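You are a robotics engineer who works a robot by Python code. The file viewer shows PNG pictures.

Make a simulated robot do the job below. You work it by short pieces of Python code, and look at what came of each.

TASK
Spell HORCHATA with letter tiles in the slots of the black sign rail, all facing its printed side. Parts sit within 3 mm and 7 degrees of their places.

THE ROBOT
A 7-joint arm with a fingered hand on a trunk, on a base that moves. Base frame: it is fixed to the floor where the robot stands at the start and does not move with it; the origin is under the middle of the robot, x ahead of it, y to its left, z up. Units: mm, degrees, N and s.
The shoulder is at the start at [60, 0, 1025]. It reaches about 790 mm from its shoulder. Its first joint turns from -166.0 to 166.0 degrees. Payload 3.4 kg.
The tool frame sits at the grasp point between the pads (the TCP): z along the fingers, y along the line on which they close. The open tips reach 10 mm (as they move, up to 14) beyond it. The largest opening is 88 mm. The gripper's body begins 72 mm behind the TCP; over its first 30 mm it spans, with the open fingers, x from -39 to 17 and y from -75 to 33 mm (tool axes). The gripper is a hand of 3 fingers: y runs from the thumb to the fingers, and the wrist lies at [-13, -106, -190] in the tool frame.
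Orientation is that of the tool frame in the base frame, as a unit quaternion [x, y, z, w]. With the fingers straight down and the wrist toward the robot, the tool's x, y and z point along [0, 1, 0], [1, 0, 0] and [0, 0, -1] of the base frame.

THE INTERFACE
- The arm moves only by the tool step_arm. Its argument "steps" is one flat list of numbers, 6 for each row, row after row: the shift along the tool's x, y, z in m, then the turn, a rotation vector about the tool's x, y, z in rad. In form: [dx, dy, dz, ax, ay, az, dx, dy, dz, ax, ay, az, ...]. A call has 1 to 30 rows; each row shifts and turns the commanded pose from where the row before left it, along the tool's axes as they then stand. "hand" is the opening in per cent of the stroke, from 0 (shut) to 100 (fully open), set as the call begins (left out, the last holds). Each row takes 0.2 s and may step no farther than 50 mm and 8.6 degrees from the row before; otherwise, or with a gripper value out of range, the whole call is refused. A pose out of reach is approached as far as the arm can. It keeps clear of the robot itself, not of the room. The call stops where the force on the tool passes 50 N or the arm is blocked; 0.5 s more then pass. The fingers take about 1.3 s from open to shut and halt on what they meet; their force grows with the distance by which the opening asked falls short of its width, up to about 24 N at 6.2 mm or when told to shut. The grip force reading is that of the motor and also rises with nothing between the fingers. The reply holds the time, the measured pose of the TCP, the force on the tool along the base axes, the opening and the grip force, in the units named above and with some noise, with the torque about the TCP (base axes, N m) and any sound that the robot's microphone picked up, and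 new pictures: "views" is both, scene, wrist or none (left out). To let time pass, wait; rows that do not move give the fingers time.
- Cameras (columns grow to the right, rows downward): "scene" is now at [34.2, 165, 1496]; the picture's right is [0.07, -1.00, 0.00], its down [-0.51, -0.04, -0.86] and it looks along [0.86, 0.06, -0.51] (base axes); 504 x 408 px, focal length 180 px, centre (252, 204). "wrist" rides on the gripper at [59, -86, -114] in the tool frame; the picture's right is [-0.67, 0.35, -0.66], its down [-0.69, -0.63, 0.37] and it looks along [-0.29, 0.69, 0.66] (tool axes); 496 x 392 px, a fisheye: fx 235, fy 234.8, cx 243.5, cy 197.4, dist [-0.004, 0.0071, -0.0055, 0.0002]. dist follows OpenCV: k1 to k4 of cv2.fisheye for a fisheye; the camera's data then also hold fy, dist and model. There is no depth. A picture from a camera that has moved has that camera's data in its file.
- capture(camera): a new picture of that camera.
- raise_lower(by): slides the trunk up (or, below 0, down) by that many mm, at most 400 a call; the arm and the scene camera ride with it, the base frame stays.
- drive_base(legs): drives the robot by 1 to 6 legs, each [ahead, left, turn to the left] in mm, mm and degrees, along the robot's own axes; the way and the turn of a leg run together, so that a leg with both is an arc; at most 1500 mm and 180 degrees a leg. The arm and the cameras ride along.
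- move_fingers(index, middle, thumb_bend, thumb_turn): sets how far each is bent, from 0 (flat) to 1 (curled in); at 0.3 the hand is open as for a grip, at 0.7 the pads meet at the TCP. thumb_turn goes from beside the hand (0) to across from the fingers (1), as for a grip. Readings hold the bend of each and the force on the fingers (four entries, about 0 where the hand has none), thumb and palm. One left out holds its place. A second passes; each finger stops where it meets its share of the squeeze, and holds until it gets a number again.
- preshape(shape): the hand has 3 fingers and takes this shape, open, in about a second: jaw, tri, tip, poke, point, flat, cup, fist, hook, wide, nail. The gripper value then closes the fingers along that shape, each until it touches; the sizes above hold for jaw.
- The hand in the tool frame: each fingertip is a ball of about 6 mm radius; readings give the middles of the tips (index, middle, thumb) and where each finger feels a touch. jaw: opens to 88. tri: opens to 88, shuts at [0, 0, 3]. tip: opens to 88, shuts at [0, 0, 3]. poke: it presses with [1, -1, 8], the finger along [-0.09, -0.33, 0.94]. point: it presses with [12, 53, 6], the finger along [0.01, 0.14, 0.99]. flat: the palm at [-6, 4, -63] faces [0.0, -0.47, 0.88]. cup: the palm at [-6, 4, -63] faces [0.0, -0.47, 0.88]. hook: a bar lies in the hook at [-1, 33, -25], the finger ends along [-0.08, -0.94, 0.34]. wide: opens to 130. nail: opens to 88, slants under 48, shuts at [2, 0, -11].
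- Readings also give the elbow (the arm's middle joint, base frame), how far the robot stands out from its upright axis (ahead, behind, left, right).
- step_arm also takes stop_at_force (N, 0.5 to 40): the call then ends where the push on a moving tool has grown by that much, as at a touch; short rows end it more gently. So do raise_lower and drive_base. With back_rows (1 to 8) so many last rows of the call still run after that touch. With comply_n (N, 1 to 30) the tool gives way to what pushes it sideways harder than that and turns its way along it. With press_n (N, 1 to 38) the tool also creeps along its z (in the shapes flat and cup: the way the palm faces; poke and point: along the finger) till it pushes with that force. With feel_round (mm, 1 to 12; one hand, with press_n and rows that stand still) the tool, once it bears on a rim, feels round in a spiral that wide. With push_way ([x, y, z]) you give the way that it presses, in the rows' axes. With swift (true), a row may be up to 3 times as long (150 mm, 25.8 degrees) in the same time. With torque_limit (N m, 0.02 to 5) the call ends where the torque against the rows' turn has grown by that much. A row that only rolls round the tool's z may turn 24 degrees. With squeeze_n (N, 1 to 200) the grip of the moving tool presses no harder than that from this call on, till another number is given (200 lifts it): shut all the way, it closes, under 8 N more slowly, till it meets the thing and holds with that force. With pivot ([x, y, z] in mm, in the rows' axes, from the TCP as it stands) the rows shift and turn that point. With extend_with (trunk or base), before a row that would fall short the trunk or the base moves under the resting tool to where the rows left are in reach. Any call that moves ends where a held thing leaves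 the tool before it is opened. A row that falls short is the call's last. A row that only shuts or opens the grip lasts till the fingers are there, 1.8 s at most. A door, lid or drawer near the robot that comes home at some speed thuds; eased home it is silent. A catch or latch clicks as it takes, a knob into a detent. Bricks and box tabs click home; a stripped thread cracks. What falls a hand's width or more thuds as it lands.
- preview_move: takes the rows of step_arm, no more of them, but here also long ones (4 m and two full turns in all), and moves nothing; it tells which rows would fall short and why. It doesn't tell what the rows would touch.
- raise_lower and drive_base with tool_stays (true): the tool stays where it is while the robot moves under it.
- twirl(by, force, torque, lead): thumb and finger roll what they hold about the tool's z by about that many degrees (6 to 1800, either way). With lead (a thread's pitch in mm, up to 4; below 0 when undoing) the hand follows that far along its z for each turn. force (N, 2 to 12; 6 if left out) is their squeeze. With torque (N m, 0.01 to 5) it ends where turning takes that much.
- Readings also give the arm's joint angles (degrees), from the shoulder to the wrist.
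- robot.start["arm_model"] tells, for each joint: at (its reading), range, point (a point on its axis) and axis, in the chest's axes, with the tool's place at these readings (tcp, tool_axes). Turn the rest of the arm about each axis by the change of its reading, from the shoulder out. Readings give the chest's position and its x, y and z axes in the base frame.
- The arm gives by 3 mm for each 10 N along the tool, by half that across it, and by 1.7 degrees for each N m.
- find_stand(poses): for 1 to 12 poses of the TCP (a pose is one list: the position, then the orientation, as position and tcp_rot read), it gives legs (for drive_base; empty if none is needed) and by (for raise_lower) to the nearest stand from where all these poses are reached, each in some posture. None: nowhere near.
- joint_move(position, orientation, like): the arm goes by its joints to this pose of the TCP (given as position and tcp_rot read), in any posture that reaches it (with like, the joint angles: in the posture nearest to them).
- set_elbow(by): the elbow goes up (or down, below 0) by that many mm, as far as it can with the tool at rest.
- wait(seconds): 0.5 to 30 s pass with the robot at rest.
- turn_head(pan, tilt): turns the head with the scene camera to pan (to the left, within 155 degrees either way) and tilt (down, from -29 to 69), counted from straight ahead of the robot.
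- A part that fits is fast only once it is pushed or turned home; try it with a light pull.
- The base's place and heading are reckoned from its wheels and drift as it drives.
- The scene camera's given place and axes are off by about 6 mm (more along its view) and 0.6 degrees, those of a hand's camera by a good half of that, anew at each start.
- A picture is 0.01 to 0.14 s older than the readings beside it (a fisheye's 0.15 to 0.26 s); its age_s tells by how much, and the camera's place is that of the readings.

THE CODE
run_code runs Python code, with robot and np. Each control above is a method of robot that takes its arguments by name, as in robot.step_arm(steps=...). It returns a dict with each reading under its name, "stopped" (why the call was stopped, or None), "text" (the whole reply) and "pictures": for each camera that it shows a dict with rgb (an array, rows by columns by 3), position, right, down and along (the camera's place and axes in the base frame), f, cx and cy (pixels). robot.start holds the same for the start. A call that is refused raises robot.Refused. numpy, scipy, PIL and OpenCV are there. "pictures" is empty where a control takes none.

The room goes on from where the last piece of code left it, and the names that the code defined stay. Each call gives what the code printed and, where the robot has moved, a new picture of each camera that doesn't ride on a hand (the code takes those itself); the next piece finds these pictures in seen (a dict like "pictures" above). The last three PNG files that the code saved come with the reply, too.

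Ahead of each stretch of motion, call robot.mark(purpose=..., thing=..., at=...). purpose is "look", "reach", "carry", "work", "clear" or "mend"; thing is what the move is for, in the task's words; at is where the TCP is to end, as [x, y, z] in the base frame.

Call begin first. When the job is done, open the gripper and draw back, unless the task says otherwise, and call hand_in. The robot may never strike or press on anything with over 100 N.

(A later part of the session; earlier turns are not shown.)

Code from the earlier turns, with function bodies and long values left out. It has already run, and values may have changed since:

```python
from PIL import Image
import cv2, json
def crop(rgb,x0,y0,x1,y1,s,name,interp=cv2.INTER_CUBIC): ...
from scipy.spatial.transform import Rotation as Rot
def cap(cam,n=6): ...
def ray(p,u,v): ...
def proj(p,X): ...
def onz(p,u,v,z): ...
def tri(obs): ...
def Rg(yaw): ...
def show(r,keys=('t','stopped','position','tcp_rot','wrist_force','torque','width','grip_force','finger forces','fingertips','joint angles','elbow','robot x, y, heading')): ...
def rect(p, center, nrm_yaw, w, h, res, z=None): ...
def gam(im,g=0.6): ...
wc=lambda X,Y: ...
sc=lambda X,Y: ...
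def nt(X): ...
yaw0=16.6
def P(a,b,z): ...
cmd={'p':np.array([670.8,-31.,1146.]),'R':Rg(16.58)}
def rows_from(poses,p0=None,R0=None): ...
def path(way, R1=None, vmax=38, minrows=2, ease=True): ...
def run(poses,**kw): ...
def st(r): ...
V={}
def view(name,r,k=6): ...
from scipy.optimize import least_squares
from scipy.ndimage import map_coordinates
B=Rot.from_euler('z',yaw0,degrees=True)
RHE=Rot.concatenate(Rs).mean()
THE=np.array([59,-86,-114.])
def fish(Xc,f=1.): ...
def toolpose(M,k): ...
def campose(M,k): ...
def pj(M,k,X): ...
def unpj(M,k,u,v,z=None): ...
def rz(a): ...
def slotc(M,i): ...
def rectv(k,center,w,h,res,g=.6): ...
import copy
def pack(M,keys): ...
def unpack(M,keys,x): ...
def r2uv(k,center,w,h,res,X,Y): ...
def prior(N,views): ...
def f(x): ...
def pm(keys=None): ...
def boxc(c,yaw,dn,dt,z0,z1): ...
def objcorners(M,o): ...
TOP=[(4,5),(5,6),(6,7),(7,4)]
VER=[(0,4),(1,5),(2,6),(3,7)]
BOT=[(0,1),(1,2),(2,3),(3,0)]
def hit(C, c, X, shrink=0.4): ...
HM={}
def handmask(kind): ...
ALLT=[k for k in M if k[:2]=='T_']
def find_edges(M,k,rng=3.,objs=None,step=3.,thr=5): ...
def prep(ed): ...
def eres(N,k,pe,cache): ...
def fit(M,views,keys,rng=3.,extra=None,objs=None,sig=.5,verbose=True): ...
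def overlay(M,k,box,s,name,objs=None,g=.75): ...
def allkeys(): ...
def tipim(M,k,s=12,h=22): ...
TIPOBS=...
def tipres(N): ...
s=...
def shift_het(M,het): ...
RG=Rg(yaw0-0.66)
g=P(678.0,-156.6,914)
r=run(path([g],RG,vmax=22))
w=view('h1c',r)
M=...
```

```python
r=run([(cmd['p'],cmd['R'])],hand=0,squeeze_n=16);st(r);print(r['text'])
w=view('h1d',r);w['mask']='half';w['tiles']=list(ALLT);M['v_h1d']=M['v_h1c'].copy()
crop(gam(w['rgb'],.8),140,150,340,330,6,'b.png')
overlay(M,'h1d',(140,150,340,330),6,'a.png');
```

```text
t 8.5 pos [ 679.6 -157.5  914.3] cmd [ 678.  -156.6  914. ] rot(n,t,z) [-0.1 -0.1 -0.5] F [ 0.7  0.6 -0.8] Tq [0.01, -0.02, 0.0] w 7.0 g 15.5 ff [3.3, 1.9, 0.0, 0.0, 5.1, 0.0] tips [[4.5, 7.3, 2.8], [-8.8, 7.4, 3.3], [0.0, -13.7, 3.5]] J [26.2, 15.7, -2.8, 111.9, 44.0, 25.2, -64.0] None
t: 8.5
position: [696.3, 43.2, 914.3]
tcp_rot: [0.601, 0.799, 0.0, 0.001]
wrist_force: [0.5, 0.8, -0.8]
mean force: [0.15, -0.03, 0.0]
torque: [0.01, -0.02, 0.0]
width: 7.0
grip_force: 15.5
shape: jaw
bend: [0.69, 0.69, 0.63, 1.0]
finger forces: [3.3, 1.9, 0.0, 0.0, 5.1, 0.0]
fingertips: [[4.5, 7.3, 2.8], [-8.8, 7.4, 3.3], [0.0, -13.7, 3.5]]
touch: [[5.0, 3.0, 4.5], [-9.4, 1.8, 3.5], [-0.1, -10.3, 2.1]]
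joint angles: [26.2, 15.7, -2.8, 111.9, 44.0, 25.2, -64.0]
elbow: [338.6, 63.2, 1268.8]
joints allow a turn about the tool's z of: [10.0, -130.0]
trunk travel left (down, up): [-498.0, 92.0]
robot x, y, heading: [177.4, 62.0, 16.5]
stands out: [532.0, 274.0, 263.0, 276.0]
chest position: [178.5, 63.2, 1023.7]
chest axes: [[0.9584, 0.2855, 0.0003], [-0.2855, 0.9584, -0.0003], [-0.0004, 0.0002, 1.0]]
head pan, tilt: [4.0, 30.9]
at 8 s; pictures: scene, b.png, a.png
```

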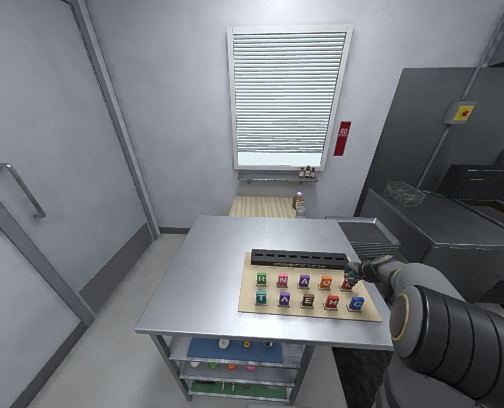

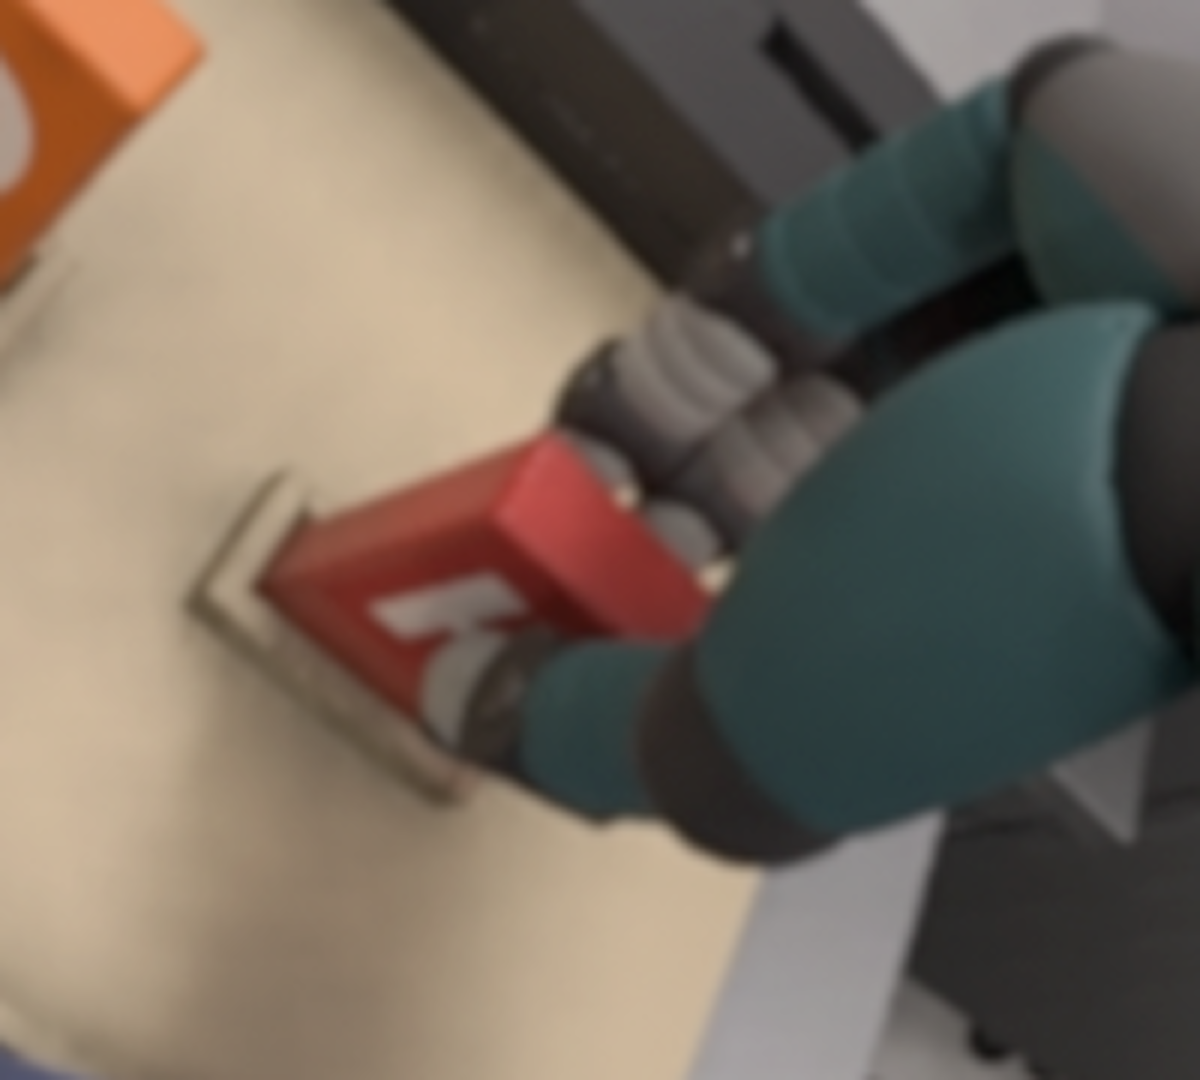

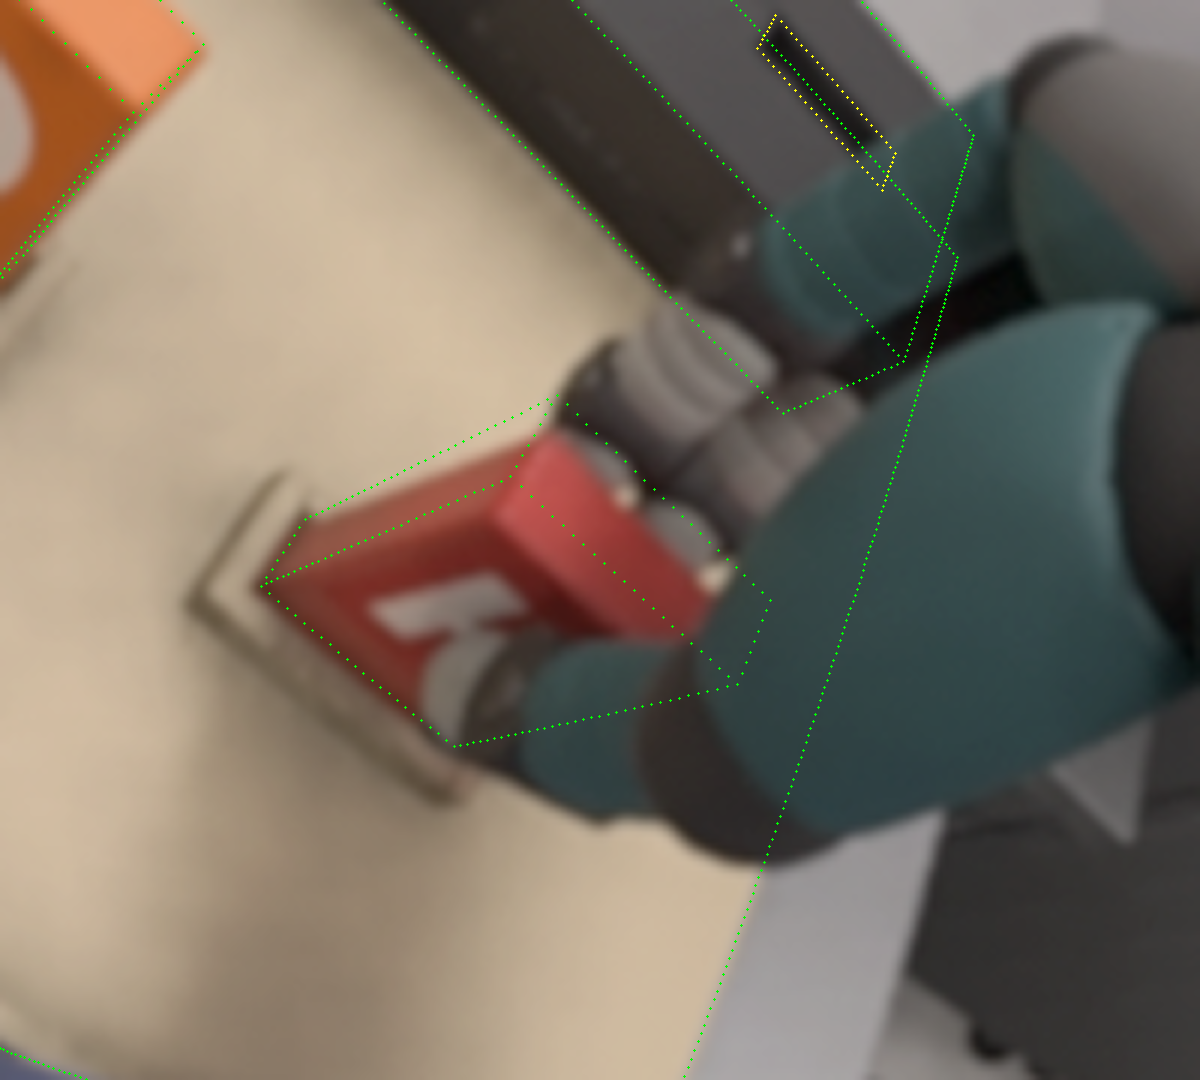

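```python
hov=P(813.5,184.5,956)
robot.mark(purpose='carry',thing='letter tile H',at=[float(x) for x in P(813.5,184.5,918)])
ps=[(P(681.6,-156.6,914),RG),(P(681.6,-156.6,918),RG),(P(681.6,-156.6,929),RG),(P(683,-156,948),RG),(P(688,-152,965),RG),(P(694,-146,974),RG)]
r=run(ps);st(r);print(r.get('touch'))
w=view('h1e',r)
crop(gam(w['rgb'],.8),140,150,340,330,6,'b.png')
```

```text
t 10.2 pos [ 696.  -147.5  975.6] cmd [ 694. -146.  974.] rot(n,t,z) [-0.1 -0.1 -0.5] F [-1.  -0.6 -0.6] Tq [0.01, -0.03, 0.01] w 6.6 g 16.1 ff [9.4, 5.8, 0.0, 0.1, 15.0, 0.1] tips [[6.9, 6.6, 3.1], [-8.0, 7.1, 2.8], [0.4, -13.0, 2.2]] J [20.1, 12.0, -6.7, 104.5, 31.2, 33.2, -47.5] None
[[7.0, 4.0, 2.7], [-9.1, 3.6, 3.1], [0.1, -9.8, 1.5]]
at 10 s; pictures: scene, b.png
```

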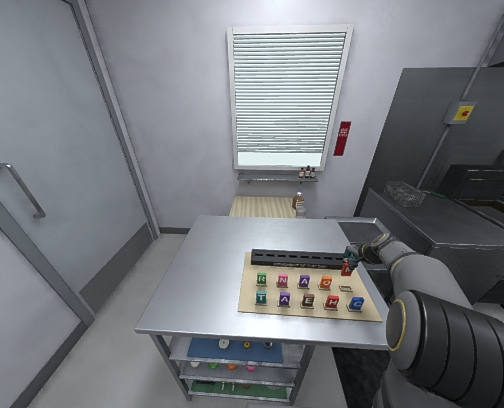

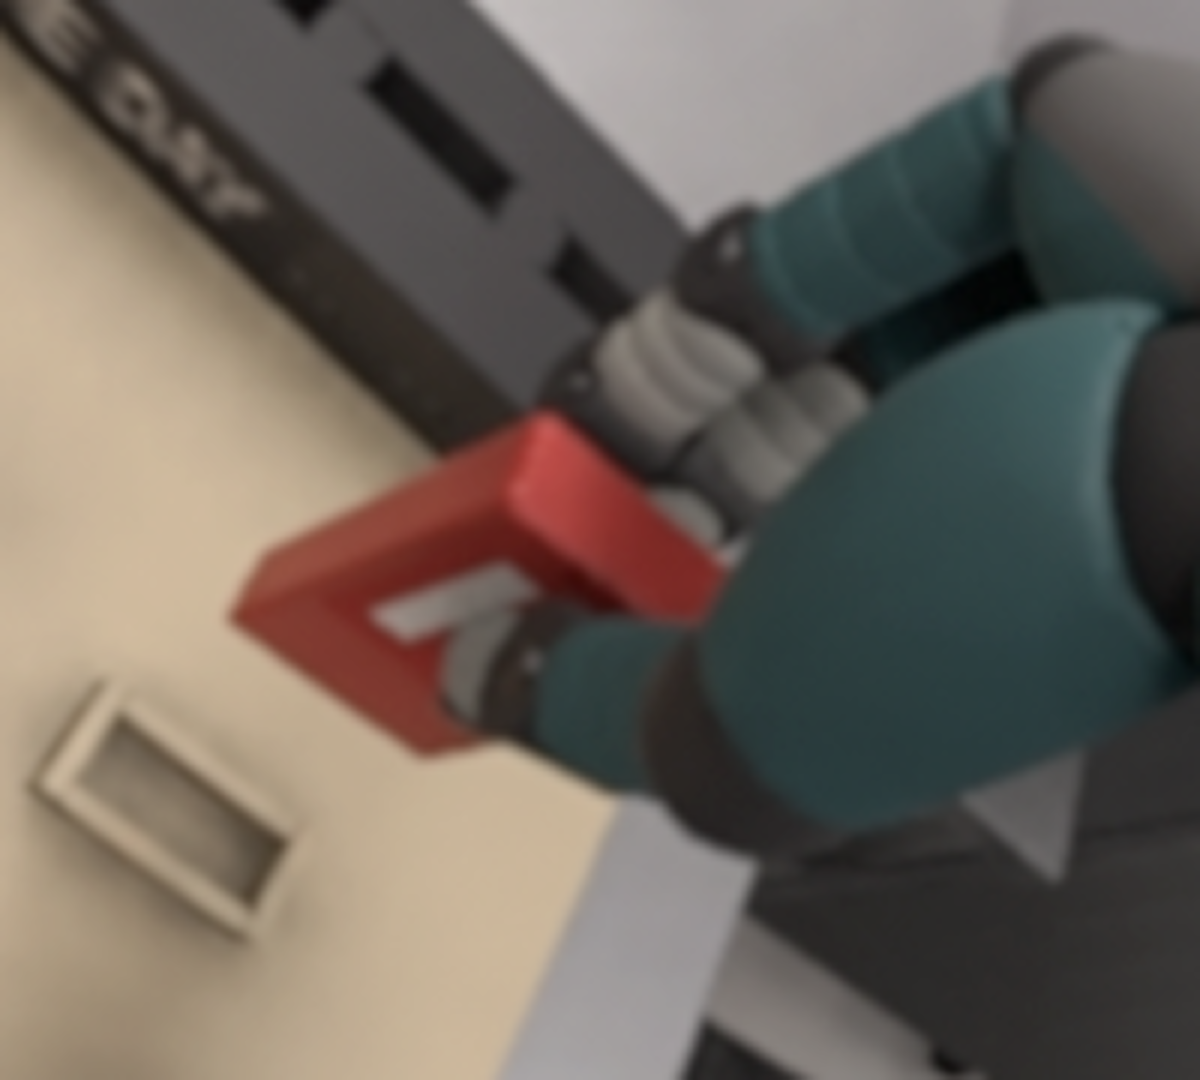

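```python
def polym(m,pts): cv2.fillPoly(m,[np.round(np.array(pts)/6+[139.5,149.5]).astype(np.int32)],1)
base=np.zeros((392,496),np.uint8);yy,xx=np.mgrid[:392,:496];base[np.hypot(xx-247,yy-196)>254]=1
cv2.fillPoly(base,[np.array([(330,158),(360,160),(432,216),(496,176),(496,392),(376,392),(376,332),(336,268)])],1)
m=base.copy();polym(m,[(435,680),(450,630),(520,595),(600,610),(690,620),(730,560),(800,470),(900,380),(1100,295),(1200,300),(1200,690),(850,835),(760,865),(640,800),(480,740)]);HM['thumb']=m.copy()
polym(m,[(550,420),(535,385),(590,330),(670,250),(750,195),(1000,65),(1080,25),(1200,50),(1200,400),(730,600)]);HM['shut']=m
M['th']=np.array([61.4])
def held_fit(M,k,name,init_tool=None,free=(),verbose=True):
    # init_tool: (top centre in tool frame, rotation tool<-tile)
    p_,R_=toolpose(M,k);o='G_'+name+k
    M[o]=np.r_[p_+R_.apply(init_tool[0]),(R_*init_tool[1]).as_rotvec(degrees=True)]
    w=V[k];w['tiles']=[x for x in w['tiles'] if x[:2]!='G_']+[o];w['held']=o;mk=w['mask'];w['mask']='thumb'
    for rng in(6,3,2): M=fit(M,[k],[o]+list(free),rng,objs=[o],verbose=verbose and rng==2)
    w['mask']=mk;w['peh']=w['pe']
    return M,o
def intool(M,k,o):
    p_,R_=toolpose(M,k);return R_.inv().apply(M[o][:3]-p_),R_.inv()*Rot.from_rotvec(M[o][3:],degrees=True)
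def bottom(M,o): return M[o][:3]+Rot.from_rotvec(M[o][3:],degrees=True).apply([0,0,-M['th'][0]])
STAND=[k for k in ALLT if k!='T_H1']
def locate(M,k,init=None,rngs=(5,3,2),objs=None):
    M['v_'+k]=np.zeros(6) if init is None else init.copy()
    for rng in rngs: M=fit(M,[k],['v_'+k],rng,objs=objs or ['rail','board']+['s%d'%i for i in range(8)]+[x for x in V[k]['tiles'] if x!=V[k].get('held')],verbose=rng==rngs[-1])
    return M
w=V['h1e'];w['mask']='shut';w['tiles']=list(STAND)
M=locate(M,'h1e');print(M['v_h1e'].round(2))
G0=(np.array([0,-3.,-12.7]),(B.inv()*RG).inv()*Rot.from_euler('z',-.66,degrees=True))
M,o=held_fit(M,'h1e','H1',G0,free=['th']);print(M[o].round(2),M['th'],intool(M,'h1e',o)[0].round(2),bottom(M,o).round(1),toolpose(M,'h1e')[0].round(1))
overlay(M,'h1e',(140,150,340,330),6,'a.png');
```

```text
h1e 424 mad 0.16; 
[ 0.13 -0.77 -1.14 -0.03  0.05  0.07]
h1e 75 mad 0.184; 
[ 691.48 -146.89  987.46   -1.68   -2.86    0.91] [65.1420726] [ -0.16  -2.67 -14.6 ] [ 694.7 -148.8  922.4] [ 694.1 -146.8  972.9]
at 10 s; pictures: a.png
```

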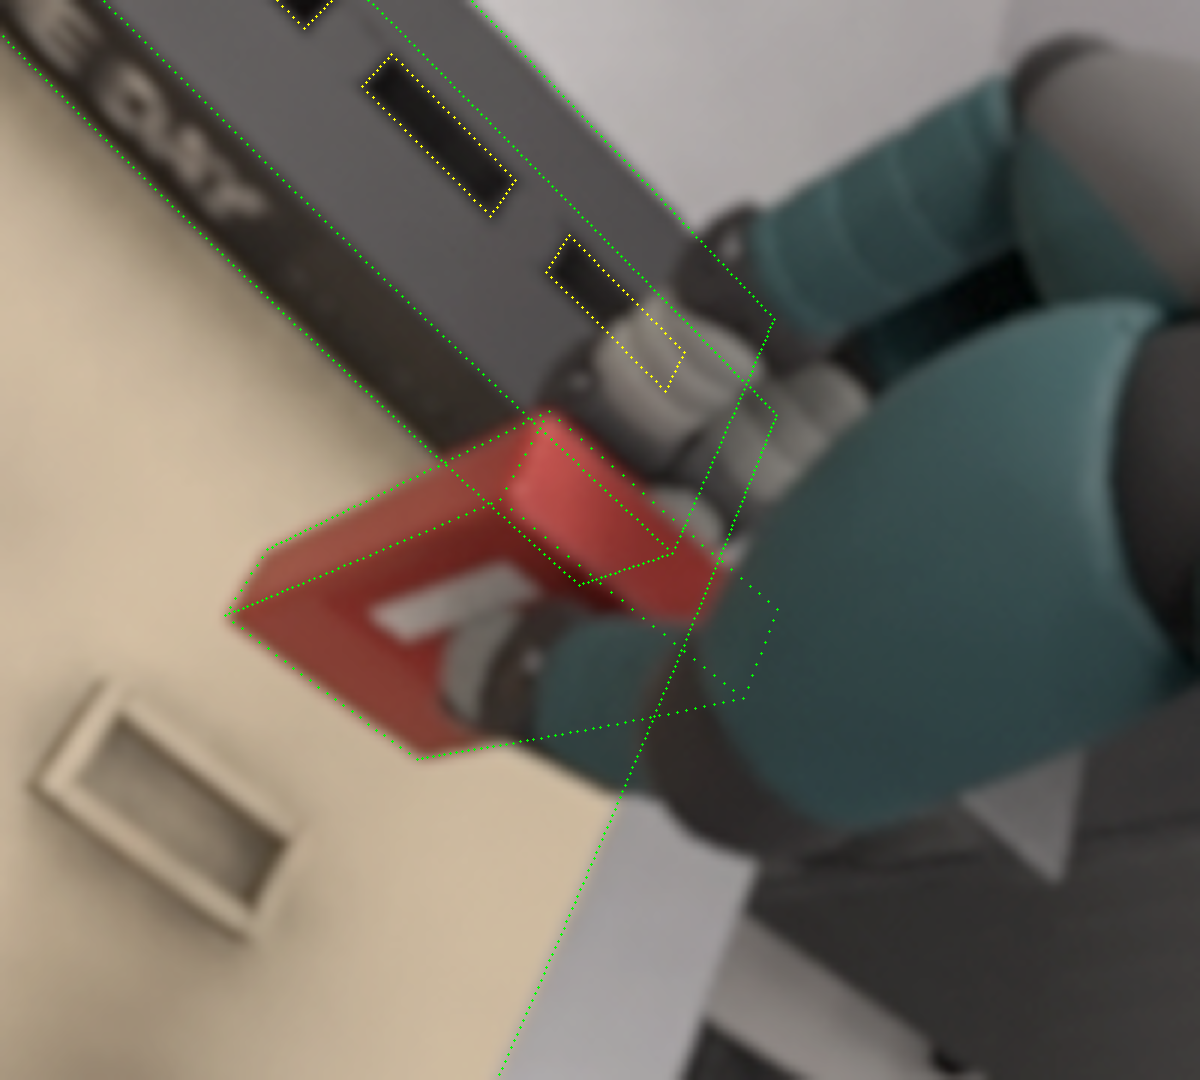

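```python
def worldobjs(k): return ['rail','board']+['s%d'%i for i in range(8)]+[x for x in V[k]['tiles'] if x!=V[k].get('held')]
def ba(M,views,keys,rng=2,extra=None,sig=.5):
    PE={k:prep(find_edges(M,k,rng,worldobjs(k))) for k in views};x0=pack(M,keys)
    from scipy.sparse import lil_matrix
    def f(x):
        N=unpack(M,keys,x);ca={};e=np.concatenate([eres(N,k,PE[k],ca) for k in views])/sig
        e=np.sign(e)*np.sqrt(np.log1p(e**2))
        return np.r_[e,prior(N,views),(x-x0)/20,extra(N) if extra else []]
    s=least_squares(f,x0,max_nfev=15);N=unpack(M,keys,s.x)
    print([(k,np.round(np.median(np.abs(eres(N,k,PE[k],{}))),3)) for k in views]);return N
WK=['rail','rdim','slot','bz','tdim','her','board','f']
vs=['W1','h1a','h1b','h1c','h1e']
for i in range(2): M=ba(M,vs,WK+['T_'+k for k in('H1','C','O','H2','A1','E','N')]+['v_'+k for k in vs])
pm([k for k in M if k[0]!='G'])
def held_fit(M,k,name,init_tool,ztop=None,free=(),verbose=True,rngs=(6,3,2)):
    p_,R_=toolpose(M,k);o='G_'+name+k
    M[o]=np.r_[p_+R_.apply(init_tool[0]),(R_*init_tool[1]).as_rotvec(degrees=True)]
    w=V[k];w['tiles']=[x for x in w['tiles'] if x[:2]!='G_']+[o];w['held']=o;mk=w['mask'];w['mask']='thumb'
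    ex=(lambda N:[(intool(N,k,o)[0][2]-ztop)/.5]) if ztop is not None else None
    for rng in rngs: M=fit(M,[k],[o]+list(free),rng,objs=[o],extra=ex,verbose=verbose and rng==rngs[-1])
    w['mask']=mk;w['peh']=w['pe']
    return M,o
zt=toolpose(M,'h1c')[0][2]-M['tdim'][2];print(zt)
for th,fr,z in((M['tdim'][2]-M['bz'][0],(),zt),(61.4,('th',),zt),(M['tdim'][2]-M['bz'][0],(),None)):
    M['th']=np.array([th]);M,o=held_fit(M,'h1e','H1',G0,z,free=fr);print(M[o].round(2),M['th'],intool(M,'h1e',o)[0].round(2),(bottom(M,o)-toolpose(M,'h1e')[0]).round(1))
```

```text
[('W1', np.float64(0.162)), ('h1a', np.float64(0.119)), ('h1b', np.float64(0.108)), ('h1c', np.float64(0.142)), ('h1e', np.float64(0.133))]
[('W1', np.float64(0.158)), ('h1a', np.float64(0.119)), ('h1b', np.float64(0.112)), ('h1c', np.float64(0.146)), ('h1e', np.float64(0.141))]
rail [807.97   5.43  -0.71 895.17]
rdim [425.91  70.37]
slot [50.95 35.34 12.    0.56 -0.13]
bz [866.36]
tdim [ 33.26  11.38 926.6 ]
her [-0.05 -0.28  0.18]
het [-0.58  5.16  1.1 ]
board [ 567.89  850.61 -236.52  249.17   -0.28]
f [1.]
T_H1 [ 678.27 -156.23   -1.66]
T_C [ 602.43 -156.09   -0.68]
T_O [679.53 -75.52  -0.14]
T_H2 [603.55 -74.57  -0.04]
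T_A1 [680.22   5.71  -1.61]
T_E [604.12   5.99  -1.49]
T_N [681.07  86.89  -1.32]
T_A2 [604.86  86.42   0.  ]
T_R [681.56 167.42   0.  ]
T_T [605.36 167.42   0.  ]
v_W1 [ 0.58  0.54 -0.36  0.06 -0.12 -0.  ]
v_h1a [-1.11  0.3   1.21  0.04 -0.1  -0.06]
v_h1b [ 0.51 -0.57  0.01 -0.03  0.08 -0.06]
v_h1c [ 0.19  0.33 -0.54 -0.01  0.16  0.1 ]
v_h1d [-0.03  0.11 -1.4  -0.    0.32  0.1 ]
th [65.14]
v_h1e [-0.02 -0.64 -0.33 -0.04 -0.    0.02]
-13.13658045676027
h1e 76 mad 0.286; 
[ 692.47 -146.79  986.93   -0.38   -0.8     1.85] [60.23470084] [ -0.18  -1.5  -13.25] [ -0.7  -0.5 -47. ]
h1e 76 mad 0.202; 
[ 692.43 -146.96  986.98   -1.37   -2.53    0.97] [64.68653353] [ -0.34  -1.54 -13.31] [  1.3  -1.8 -51.3]
h1e 76 mad 0.283; 
[ 691.98 -146.54  987.56   -0.45   -1.      1.8 ] [60.23470084] [  0.07  -1.99 -13.89] [ -0.9  -0.3 -46.3]
at 10 s; pictures: none, as the robot has not moved
```

```python
def peredge(M,k,pe):
    e=eres(M,k,pe,{});os_,oi,A=pe
    for j,o_ in enumerate(os_):
        for ab in sorted(set(map(tuple,A[oi==j,:2].astype(int).tolist()))):
            s_=(oi==j)&(A[:,0]==ab[0])&(A[:,1]==ab[1]);print(o_,ab,e[s_].round(1).tolist(),A[s_,7].mean().round())
M['th']=np.array([60.3]);M,o=held_fit(M,'h1e','H1',G0,zt);peredge(M,'h1e',V['h1e']['peh'])
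a=overlay(M,'h1e',(170,205,270,285),12,None,objs=[o]);
A=V['h1e']['peh'][2]
for u in A[:,3:5]: q=(u+.5-[170,205])*12;cv2.circle(a,(int(q[0]),int(q[1])),3,(0,0,255),-1)
Image.fromarray(a).save('a.png')
crop(V['h1e']['rgb'],135,250,205,320,14,'b.png')
crop(V['h1c']['rgb'],160,205,280,290,10,'c.png')
```

```text
h1e 76 mad 0.286; 
G_H1h1e (0, 1) [-0.4, -0.4, -0.2, -0.3, -0.2, -0.1, -0.1, -0.0, 0.0, 0.1, 0.2, 0.3, 0.3] 58.0
G_H1h1e (0, 4) [1.0, 0.4, 0.3, 0.4, 0.4, 0.4, 0.3, 0.3, 0.1, 0.3, 0.1, 0.1, -0.0, -0.2, -0.4] 15.0
G_H1h1e (1, 5) [0.1, 0.2, 0.1] 62.0
G_H1h1e (3, 0) [-0.1, -0.1, -0.0, 0.3] 55.0
G_H1h1e (3, 7) [-0.4, -0.4, -0.4, -0.4, -0.4, -0.4, -0.4, -0.4, -0.4, -0.4, -0.5, 1.8, 0.5, 0.3, 0.3, 0.3, -0.2] 35.0
G_H1h1e (4, 5) [-0.2, -0.4, -0.3, -0.5, -0.2, -0.1, -0.2, 0.0] 27.0
G_H1h1e (6, 7) [-0.0, 0.0, 0.0, 0.2, -1.5, -0.6, -0.4, -0.4, -0.4, -0.4, -0.2] 31.0
G_H1h1e (7, 4) [-1.1, -0.2, 0.3, 0.7, 0.5] 22.0
at 10 s; pictures: a.png, b.png, c.png
```

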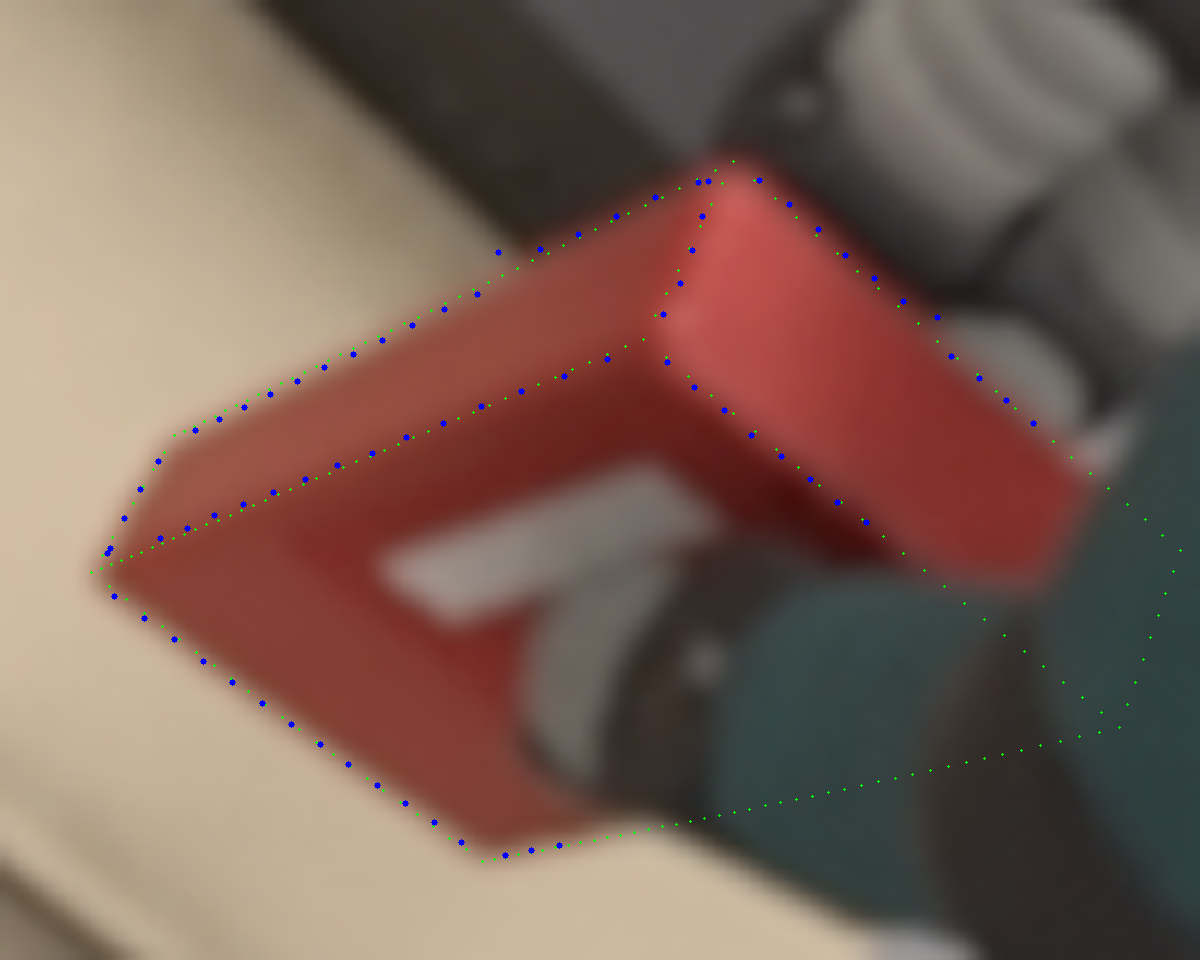

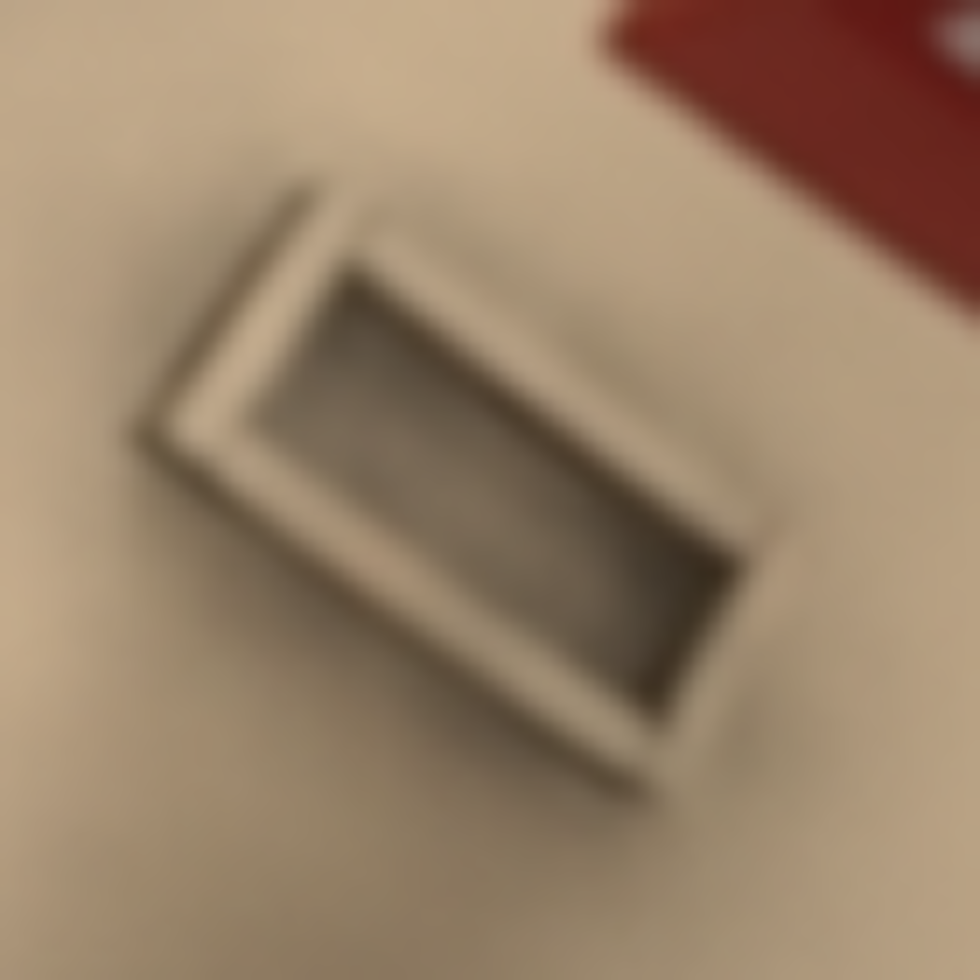

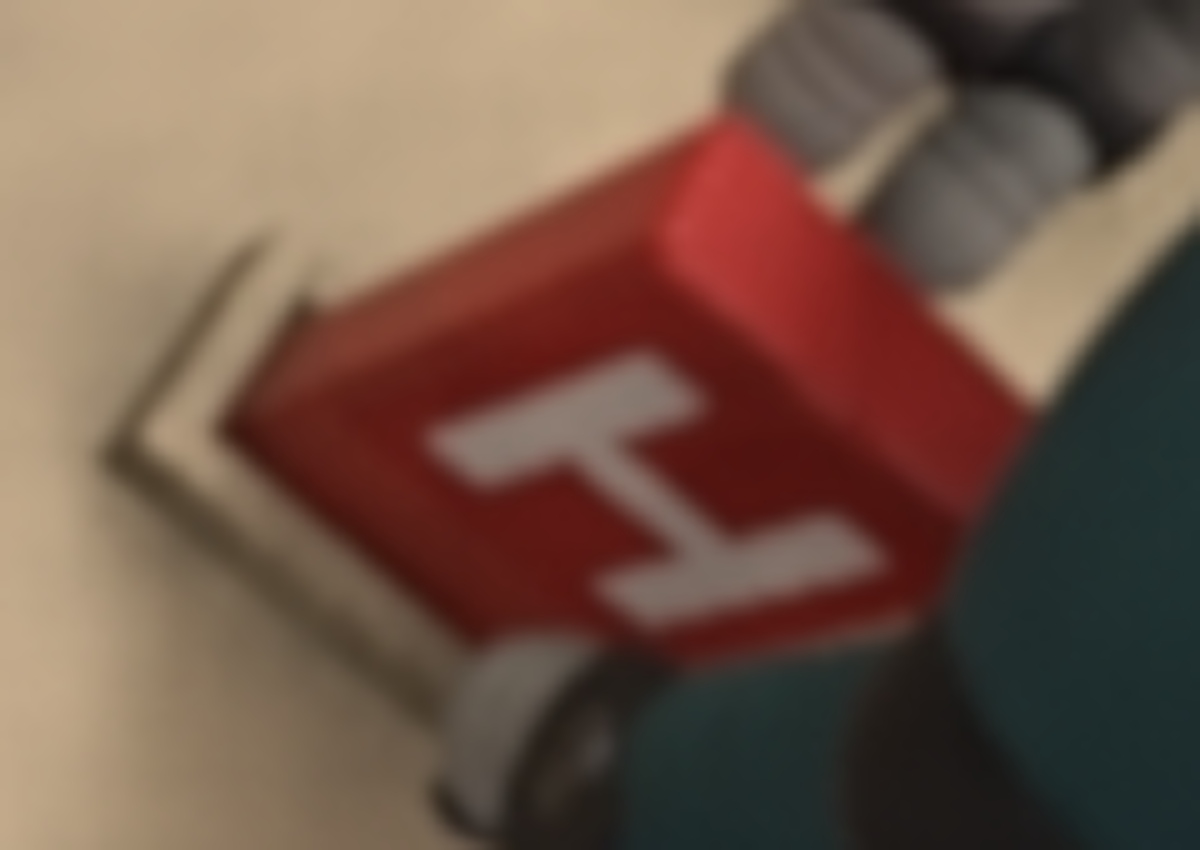

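```python
import scipy.ndimage as ndi
GAMMA=2.2
def find_edges(M,k,rng=3.,objs=None,step=3.,thr=5):
    w=V[k];c,_=campose(M,k);mask=cv2.dilate(HM[w['mask']],np.ones((5,5),np.uint8))
    if w.get('spg')!=GAMMA: w['sp']=[ndi.spline_filter((w['rgb'][...,ch]/255.)**GAMMA) for ch in range(3)];w['spg']=GAMMA
    solids={o:objcorners(M,o) for o in ['rail']+w['tiles']};out=[]
    for o in (objs or worldobjs(k)):
        C=objcorners(M,o)
        E=TOP if o[0]=='s' else [(5,6),(7,4),(6,7)] if o=='board' else TOP+VER+([(0,1)] if o=='rail' else BOT if o==w.get('held') else [])
        for a,b in E:
            uv=pj(M,k,np.array([C[a],(C[a]+C[b])/2,C[b]]));L=np.linalg.norm(np.diff(uv,axis=0),axis=1).sum()
            if L<6: continue
            m=min(.35,2.8/L);ss=np.linspace(m,1-m,max(2,min(40,int(L/step))))
            X=C[a]+ss[:,None]*(C[b]-C[a]);u=pj(M,k,X);tn=pj(M,k,X+(C[b]-C[a])*1e-3)-u;tn/=np.linalg.norm(tn,axis=1)[:,None];nr=np.stack([-tn[:,1],tn[:,0]],1)
            ok=(u[:,0]>5)&(u[:,0]<490)&(u[:,1]>5)&(u[:,1]<386)
            for o2,C2 in solids.items():
                if o2==o: ok&=~hit(C2,c,X,.15)
                elif o2=='rail': 
                    if o[0]!='s': ok&=~hit(C2,c,X,-1 if o=='board' else -1.5 if o[0]=='G' else .1)
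                else: ok&=~hit(C2,c,X,-1.8)
            for a2,b2 in TOP+VER+BOT:
                if (a2,b2)==(a,b) or (o[0]=='s' or o=='board') and (a2,b2) not in TOP: continue
                d1=C[b]-C[a];d2=C[b2]-C[a2];cs=d1@d2/np.linalg.norm(d1)/np.linalg.norm(d2)
                if abs(cs)<.99: continue
                X2=C[a2]+(ss if cs>0 else 1-ss)[:,None]*d2
                vis=~hit(C,c,X2,.15) if o in solids else True
                ok&=~((np.abs(((pj(M,k,X2)-u)*nr).sum(1))<3.5)&vis)
            q=np.arange(-rng-1.5,rng+1.51,.25);qq=q[4:-4]
            for i in np.where(ok)[0]:
                if mask[int(round(u[i,1])),int(round(u[i,0]))]: continue
                pp=u[i]+q[:,None,None]*nr[i]+np.array([-1,0,1])[None,:,None]*tn[i]
                pr=np.stack([map_coordinates(w['sp'][ch],[pp[...,1],pp[...,0]],order=3,prefilter=False).mean(1) for ch in range(3)],1)
                ps_=255*np.clip(pr,1e-5,None)**(1/GAMMA)
                gs=np.linalg.norm(ps_[8:]-ps_[:-8],axis=1)/2
                j=np.argmax(gs*np.exp(-.5*(qq/rng)**2));g0=gs[j]
                g=np.linalg.norm(pr[8:]-pr[:-8],axis=1)
                while 0<j<len(g)-1 and max(g[j-1],g[j+1])>g[j]: j+=1 if g[j+1]>g[j-1] else -1
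                if j==0 or j==len(g)-1 or g0<thr: continue
                dj=.5*(g[j-1]-g[j+1])/(g[j-1]-2*g[j]+g[j+1]-1e-15)
                out.append((o,a,b,ss[i],*(u[i]+(qq[j]+dj*.25)*nr[i]),*nr[i],g0))
    return out
for i in range(2): M=ba(M,vs,WK+['T_'+k for k in('H1','C','O','H2','A1','E','N')]+['v_'+k for k in vs])
pm([k for k in M if k[0]!='G'])
zt=toolpose(M,'h1c')[0][2]-M['tdim'][2];print(zt)
for th,fr,z in((61.4,('th',),zt),(M['tdim'][2]-M['bz'][0],(),None),(M['tdim'][2]-M['bz'][0],(),zt)):
    M['th']=np.array([th]);M,o=held_fit(M,'h1e','H1',G0,z,free=fr);print(M[o].round(2),M['th'],intool(M,'h1e',o)[0].round(2),(bottom(M,o)-toolpose(M,'h1e')[0]).round(1))
peredge(M,'h1e',V['h1e']['peh'])
```

```text
[('W1', np.float64(0.125)), ('h1a', np.float64(0.099)), ('h1b', np.float64(0.084)), ('h1c', np.float64(0.115)), ('h1e', np.float64(0.102))]
[('W1', np.float64(0.129)), ('h1a', np.float64(0.1)), ('h1b', np.float64(0.089)), ('h1c', np.float64(0.123)), ('h1e', np.float64(0.103))]
rail [808.65   6.33  -0.43 896.12]
rdim [427.8  71.1]
slot [50.94 36.98 14.27 -0.11 -0.2 ]
bz [865.79]
tdim [ 33.57  11.43 927.05]
her [ 0.21 -0.2   0.05]
het [-0.58  5.16  1.1 ]
board [ 568.62  852.48 -236.54  250.02   -0.02]
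f [1.]
T_H1 [ 679.25 -156.05   -1.27]
T_C [ 603.21 -156.17   -0.08]
T_O [680.03 -75.09   0.09]
T_H2 [603.96 -74.66   0.09]
T_A1 [680.41   6.18  -0.69]
T_E [604.17   6.12   0.23]
T_N [680.89  87.33  -0.4 ]
T_A2 [604.86  86.42   0.  ]
T_R [681.56 167.42   0.  ]
T_T [605.36 167.42   0.  ]
v_W1 [ 0.21  0.42 -0.39  0.04 -0.14 -0.01]
v_h1a [-1.23  0.33  1.06  0.04 -0.13 -0.05]
v_h1b [ 0.65 -0.55 -0.01 -0.02  0.08 -0.04]
v_h1c [ 0.38  0.34 -0.41 -0.01  0.2   0.1 ]
v_h1d [-0.03  0.11 -1.4  -0.    0.32  0.1 ]
th [60.3]
v_h1e [-0.01 -0.53 -0.25 -0.03 -0.01  0.02]
-13.459445685041715
h1e 76 mad 0.238; 
[ 693.34 -146.78  987.16   -0.52   -1.22    2.09] [62.31518418] [ -0.26  -0.65 -13.41] [  0.7  -0.8 -48.9]
h1e 77 mad 0.221; 
[ 693.55 -146.83  986.9    -0.27   -0.7     2.41] [61.25696165] [ -0.31  -0.43 -13.15] [  0.3  -0.6 -48.1]
h1e 76 mad 0.216; 
[ 693.35 -146.75  987.13   -0.28   -0.79    2.28] [61.25696165] [ -0.23  -0.64 -13.38] [  0.2  -0.5 -47.9]
G_H1h1e (0, 1) [-0.3, -0.3, -0.1, -0.2, -0.1, -0.1, -0.0, 0.0, 0.1, 0.1, 0.2, 0.3, 0.2] 57.0
G_H1h1e (0, 4) [1.3, 0.6, 0.4, 0.5, 0.5, 0.4, 0.5, 0.4, 0.3, 0.4, 0.3, 0.2, 0.1, -0.0, -0.3] 15.0
G_H1h1e (1, 5) [-0.1, -0.2, -0.1] 62.0
G_H1h1e (3, 0) [-0.0, -0.1, -0.0, 0.2] 55.0
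G_H1h1e (3, 7) [-0.1, -0.1, -0.1, -0.1, -0.1, -0.1, -0.1, -0.2, -0.2, -0.1, -0.2, 1.0, -0.0, -0.3, -0.3, -0.4, -1.1] 35.0
G_H1h1e (4, 5) [-0.1, -0.2, -0.1, -0.2, 0.1, 0.2, 0.3, 0.3] 26.0
G_H1h1e (6, 7) [-0.4, -0.4, -0.3, -0.2, -0.3, 0.2, 0.4, 0.5, 0.4, 0.4, 0.6] 31.0
G_H1h1e (7, 4) [-0.5, -0.3, 0.1, 0.5, 0.4] 22.0
at 10 s; pictures: none, as the robot has not moved
```

```python
_fe=find_edges
def find_edges(M,k,rng=3.,objs=None,step=3.,thr=5):
    out=_fe(M,k,rng,objs,step,thr)
    return out+3*[e for e in out if e[0][0]=='G' and ((e[1],e[2]) in BOT or (e[1],e[2])==(1,5))]
M,o=held_fit(M,'h1e','H1',G0,zt);print(M[o].round(2),(bottom(M,o)-toolpose(M,'h1e')[0]).round(1))
def goal(M,k,o,i,h):
    # commanded pose that puts the held tile upright with its foot h above slot i (carrying over the view's pose error)
    p_,R_=toolpose(M,k);pc,Rc=V[k]['cmd'];Rt=Rot.from_rotvec(M[o][3:],degrees=True)
    D=Rot.from_euler('z',M['rail'][2],degrees=True)*Rt.inv()
    pn=slotc(M,i)+[0,0,h]+D.apply(p_-bottom(M,o))
    return pc+B.apply(pn-p_),B*D*B.inv()*Rc
def still(k=1,ps=None): return [((ps[-1][0],ps[-1][1]) if ps else (cmd['p'],cmd['R']))]*k
gp,gR=goal(M,'h1e',o,0,9);print(nt(gp),slotc(M,0))
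robot.mark(purpose='carry',thing='letter tile H',at=[float(x) for x in gp-[0,0,35]])
ps=path([P(770,-90,990),P(809,150,995),gp+[0,0,25],gp],gR,vmax=45);ps+=still(1,ps)
r=run(ps);st(r)
GT=intool(M,'h1e',o)
w=view('h1f',r);w['mask']='shut';w['tiles']=list(STAND)
crop(gam(w['rgb'],.7),0,0,496,392,2.5,'w.png')
crop(gam(w['rgb'],.6),140,190,290,320,8,'b.png')
```

```text
h1e 136 mad 0.121; 
[ 693.27 -146.59  987.36   -0.44   -0.74    2.82] [  0.1  -0.5 -47.6]
[810.4 185.1 953. ] [809.88351117 184.42681653 896.117243  ]
t 13.9 pos [812.8 184.8 953. ] cmd [810.4 185.1 953. ] rot(n,t,z) [ 0.3  0.5 -3.8] F [0.1 0.3 0. ] Tq [0.01, 0.02, -0.01] w 5.6 g 15.4 ff [10.4, 4.4, 0.0, 0.1, 14.8, 0.1] tips [[5.2, 7.1, 3.4], [-8.5, 4.3, 2.7], [2.3, -13.2, 1.8]] J [-30.7, 37.9, -16.2, 72.0, -6.7, 37.6, 28.7] None
at 14 s; pictures: scene, w.png, b.png
```

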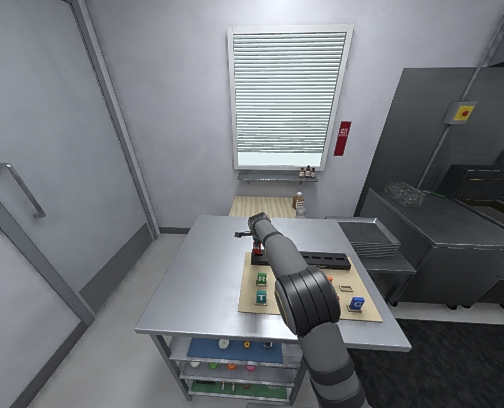

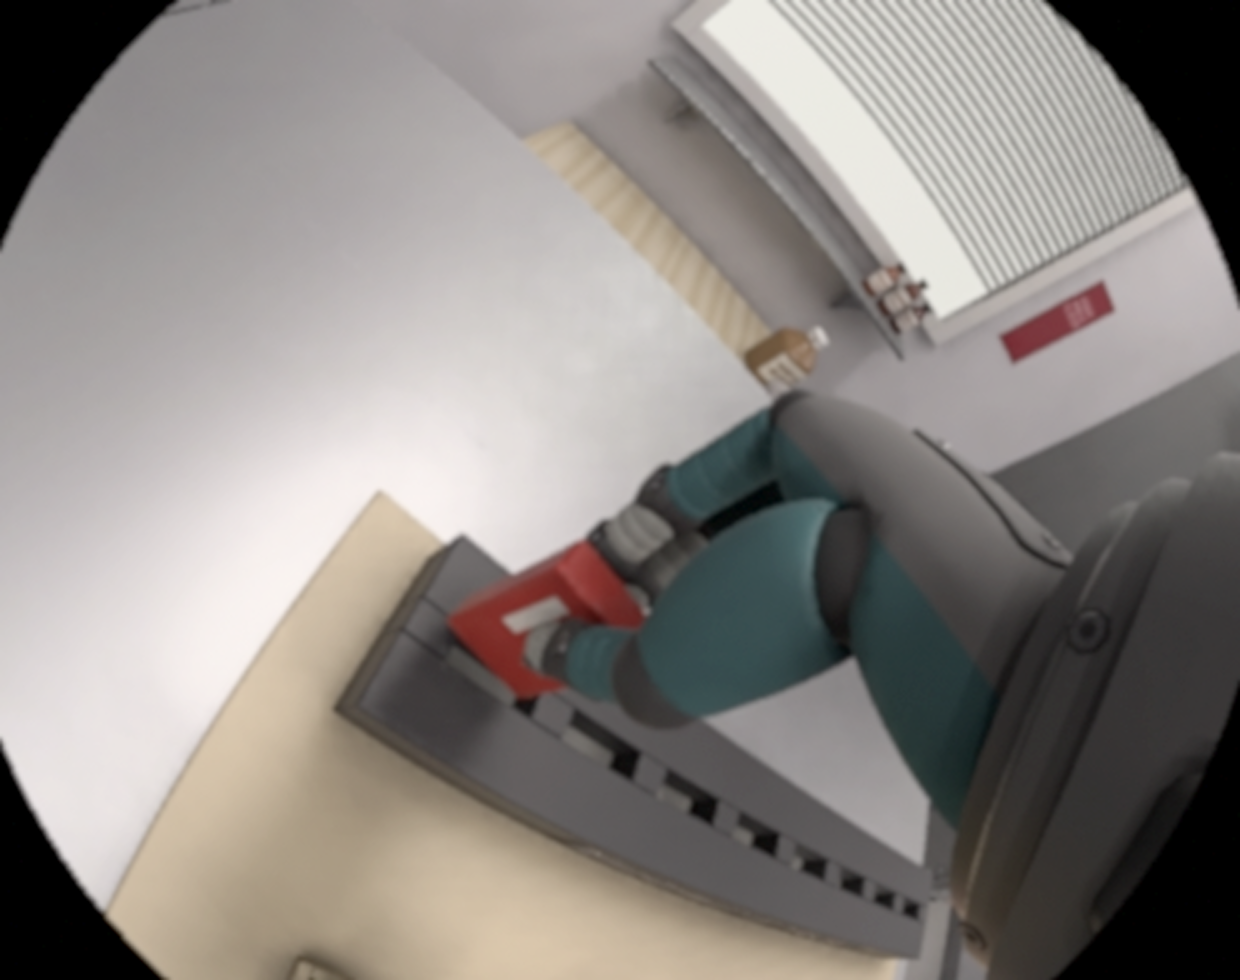

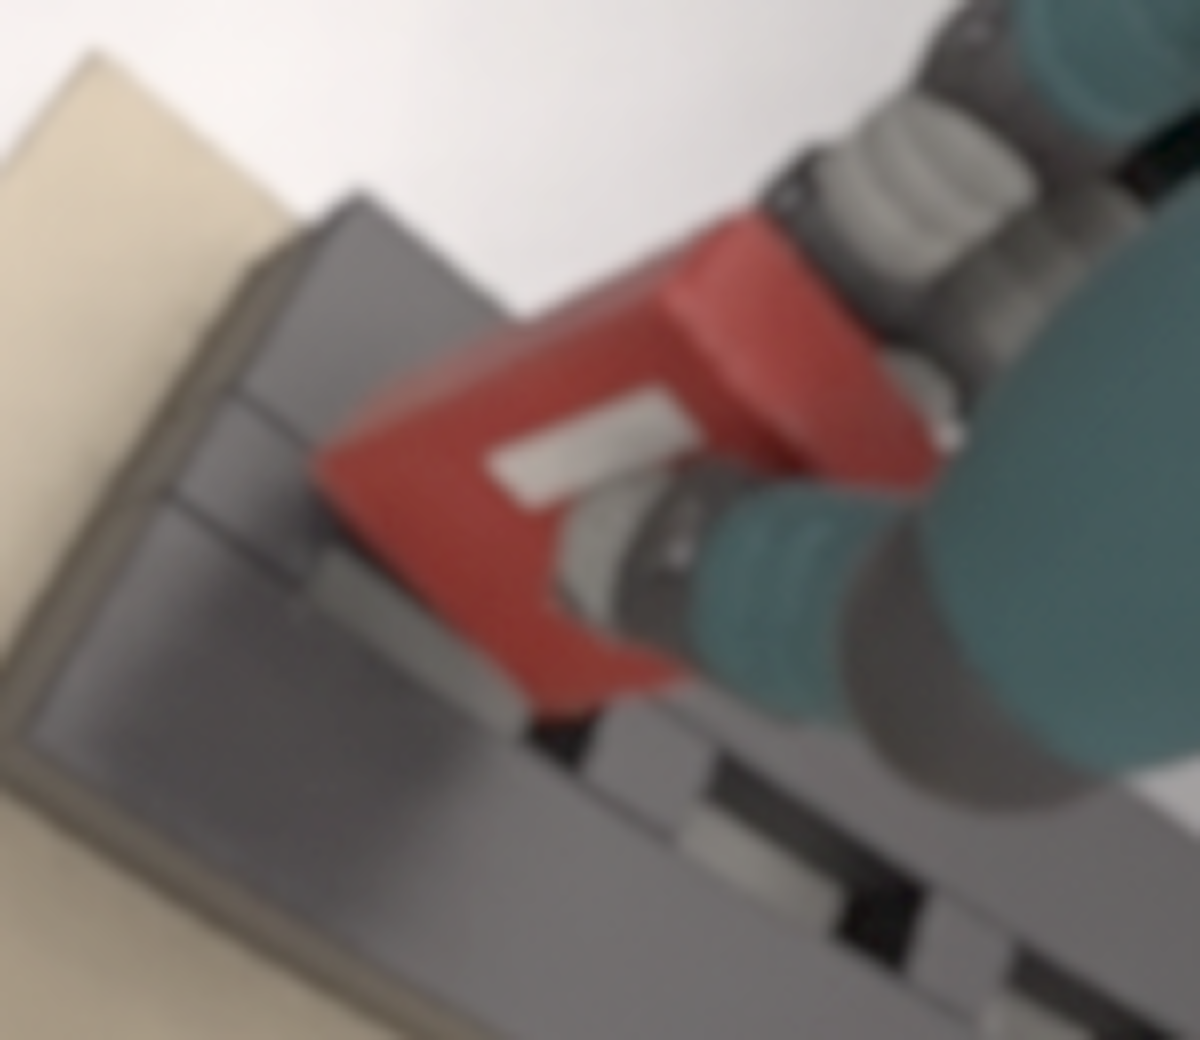

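```python
def railobjs(k): return ['rail','board']+[x for x in V[k]['tiles'] if x!=V[k].get('held')]+['s%d'%i for i in range(8)]
k='h1f';M['v_'+k]=np.zeros(6)
Gi=(GT[0]+[0,-1,0],GT[1]*Rot.from_euler('z',-12,degrees=True))
M,o=held_fit(M,k,'H1',Gi,zt)
M=locate(M,k);print(M['v_'+k].round(2))
M,o=held_fit(M,k,'H1',Gi,zt);print(M[o].round(2),intool(M,k,o)[0].round(2),(bottom(M,o)-slotc(M,0)).round(1))
overlay(M,k,(120,190,380,392),5,'a.png',g=.6);
w2=cap('wrist',6);print(w2['age_s'],np.abs(w2['rgb'].astype(float)-V[k]['rgb'])[210:290,170:270].max())
```

```text
h1f 142 mad 0.136; 
h1f 241 mad 0.211; 
[ 2.48  2.83 -1.52  0.08 -0.2   0.14]
h1f 142 mad 0.136; 
[811.37 189.76 965.42  -1.39  -1.7  -14.31] [  1.86  -1.81 -13.9 ] [3.1 3.6 8.1]
0.196 7.0
at 14 s; pictures: a.png
```

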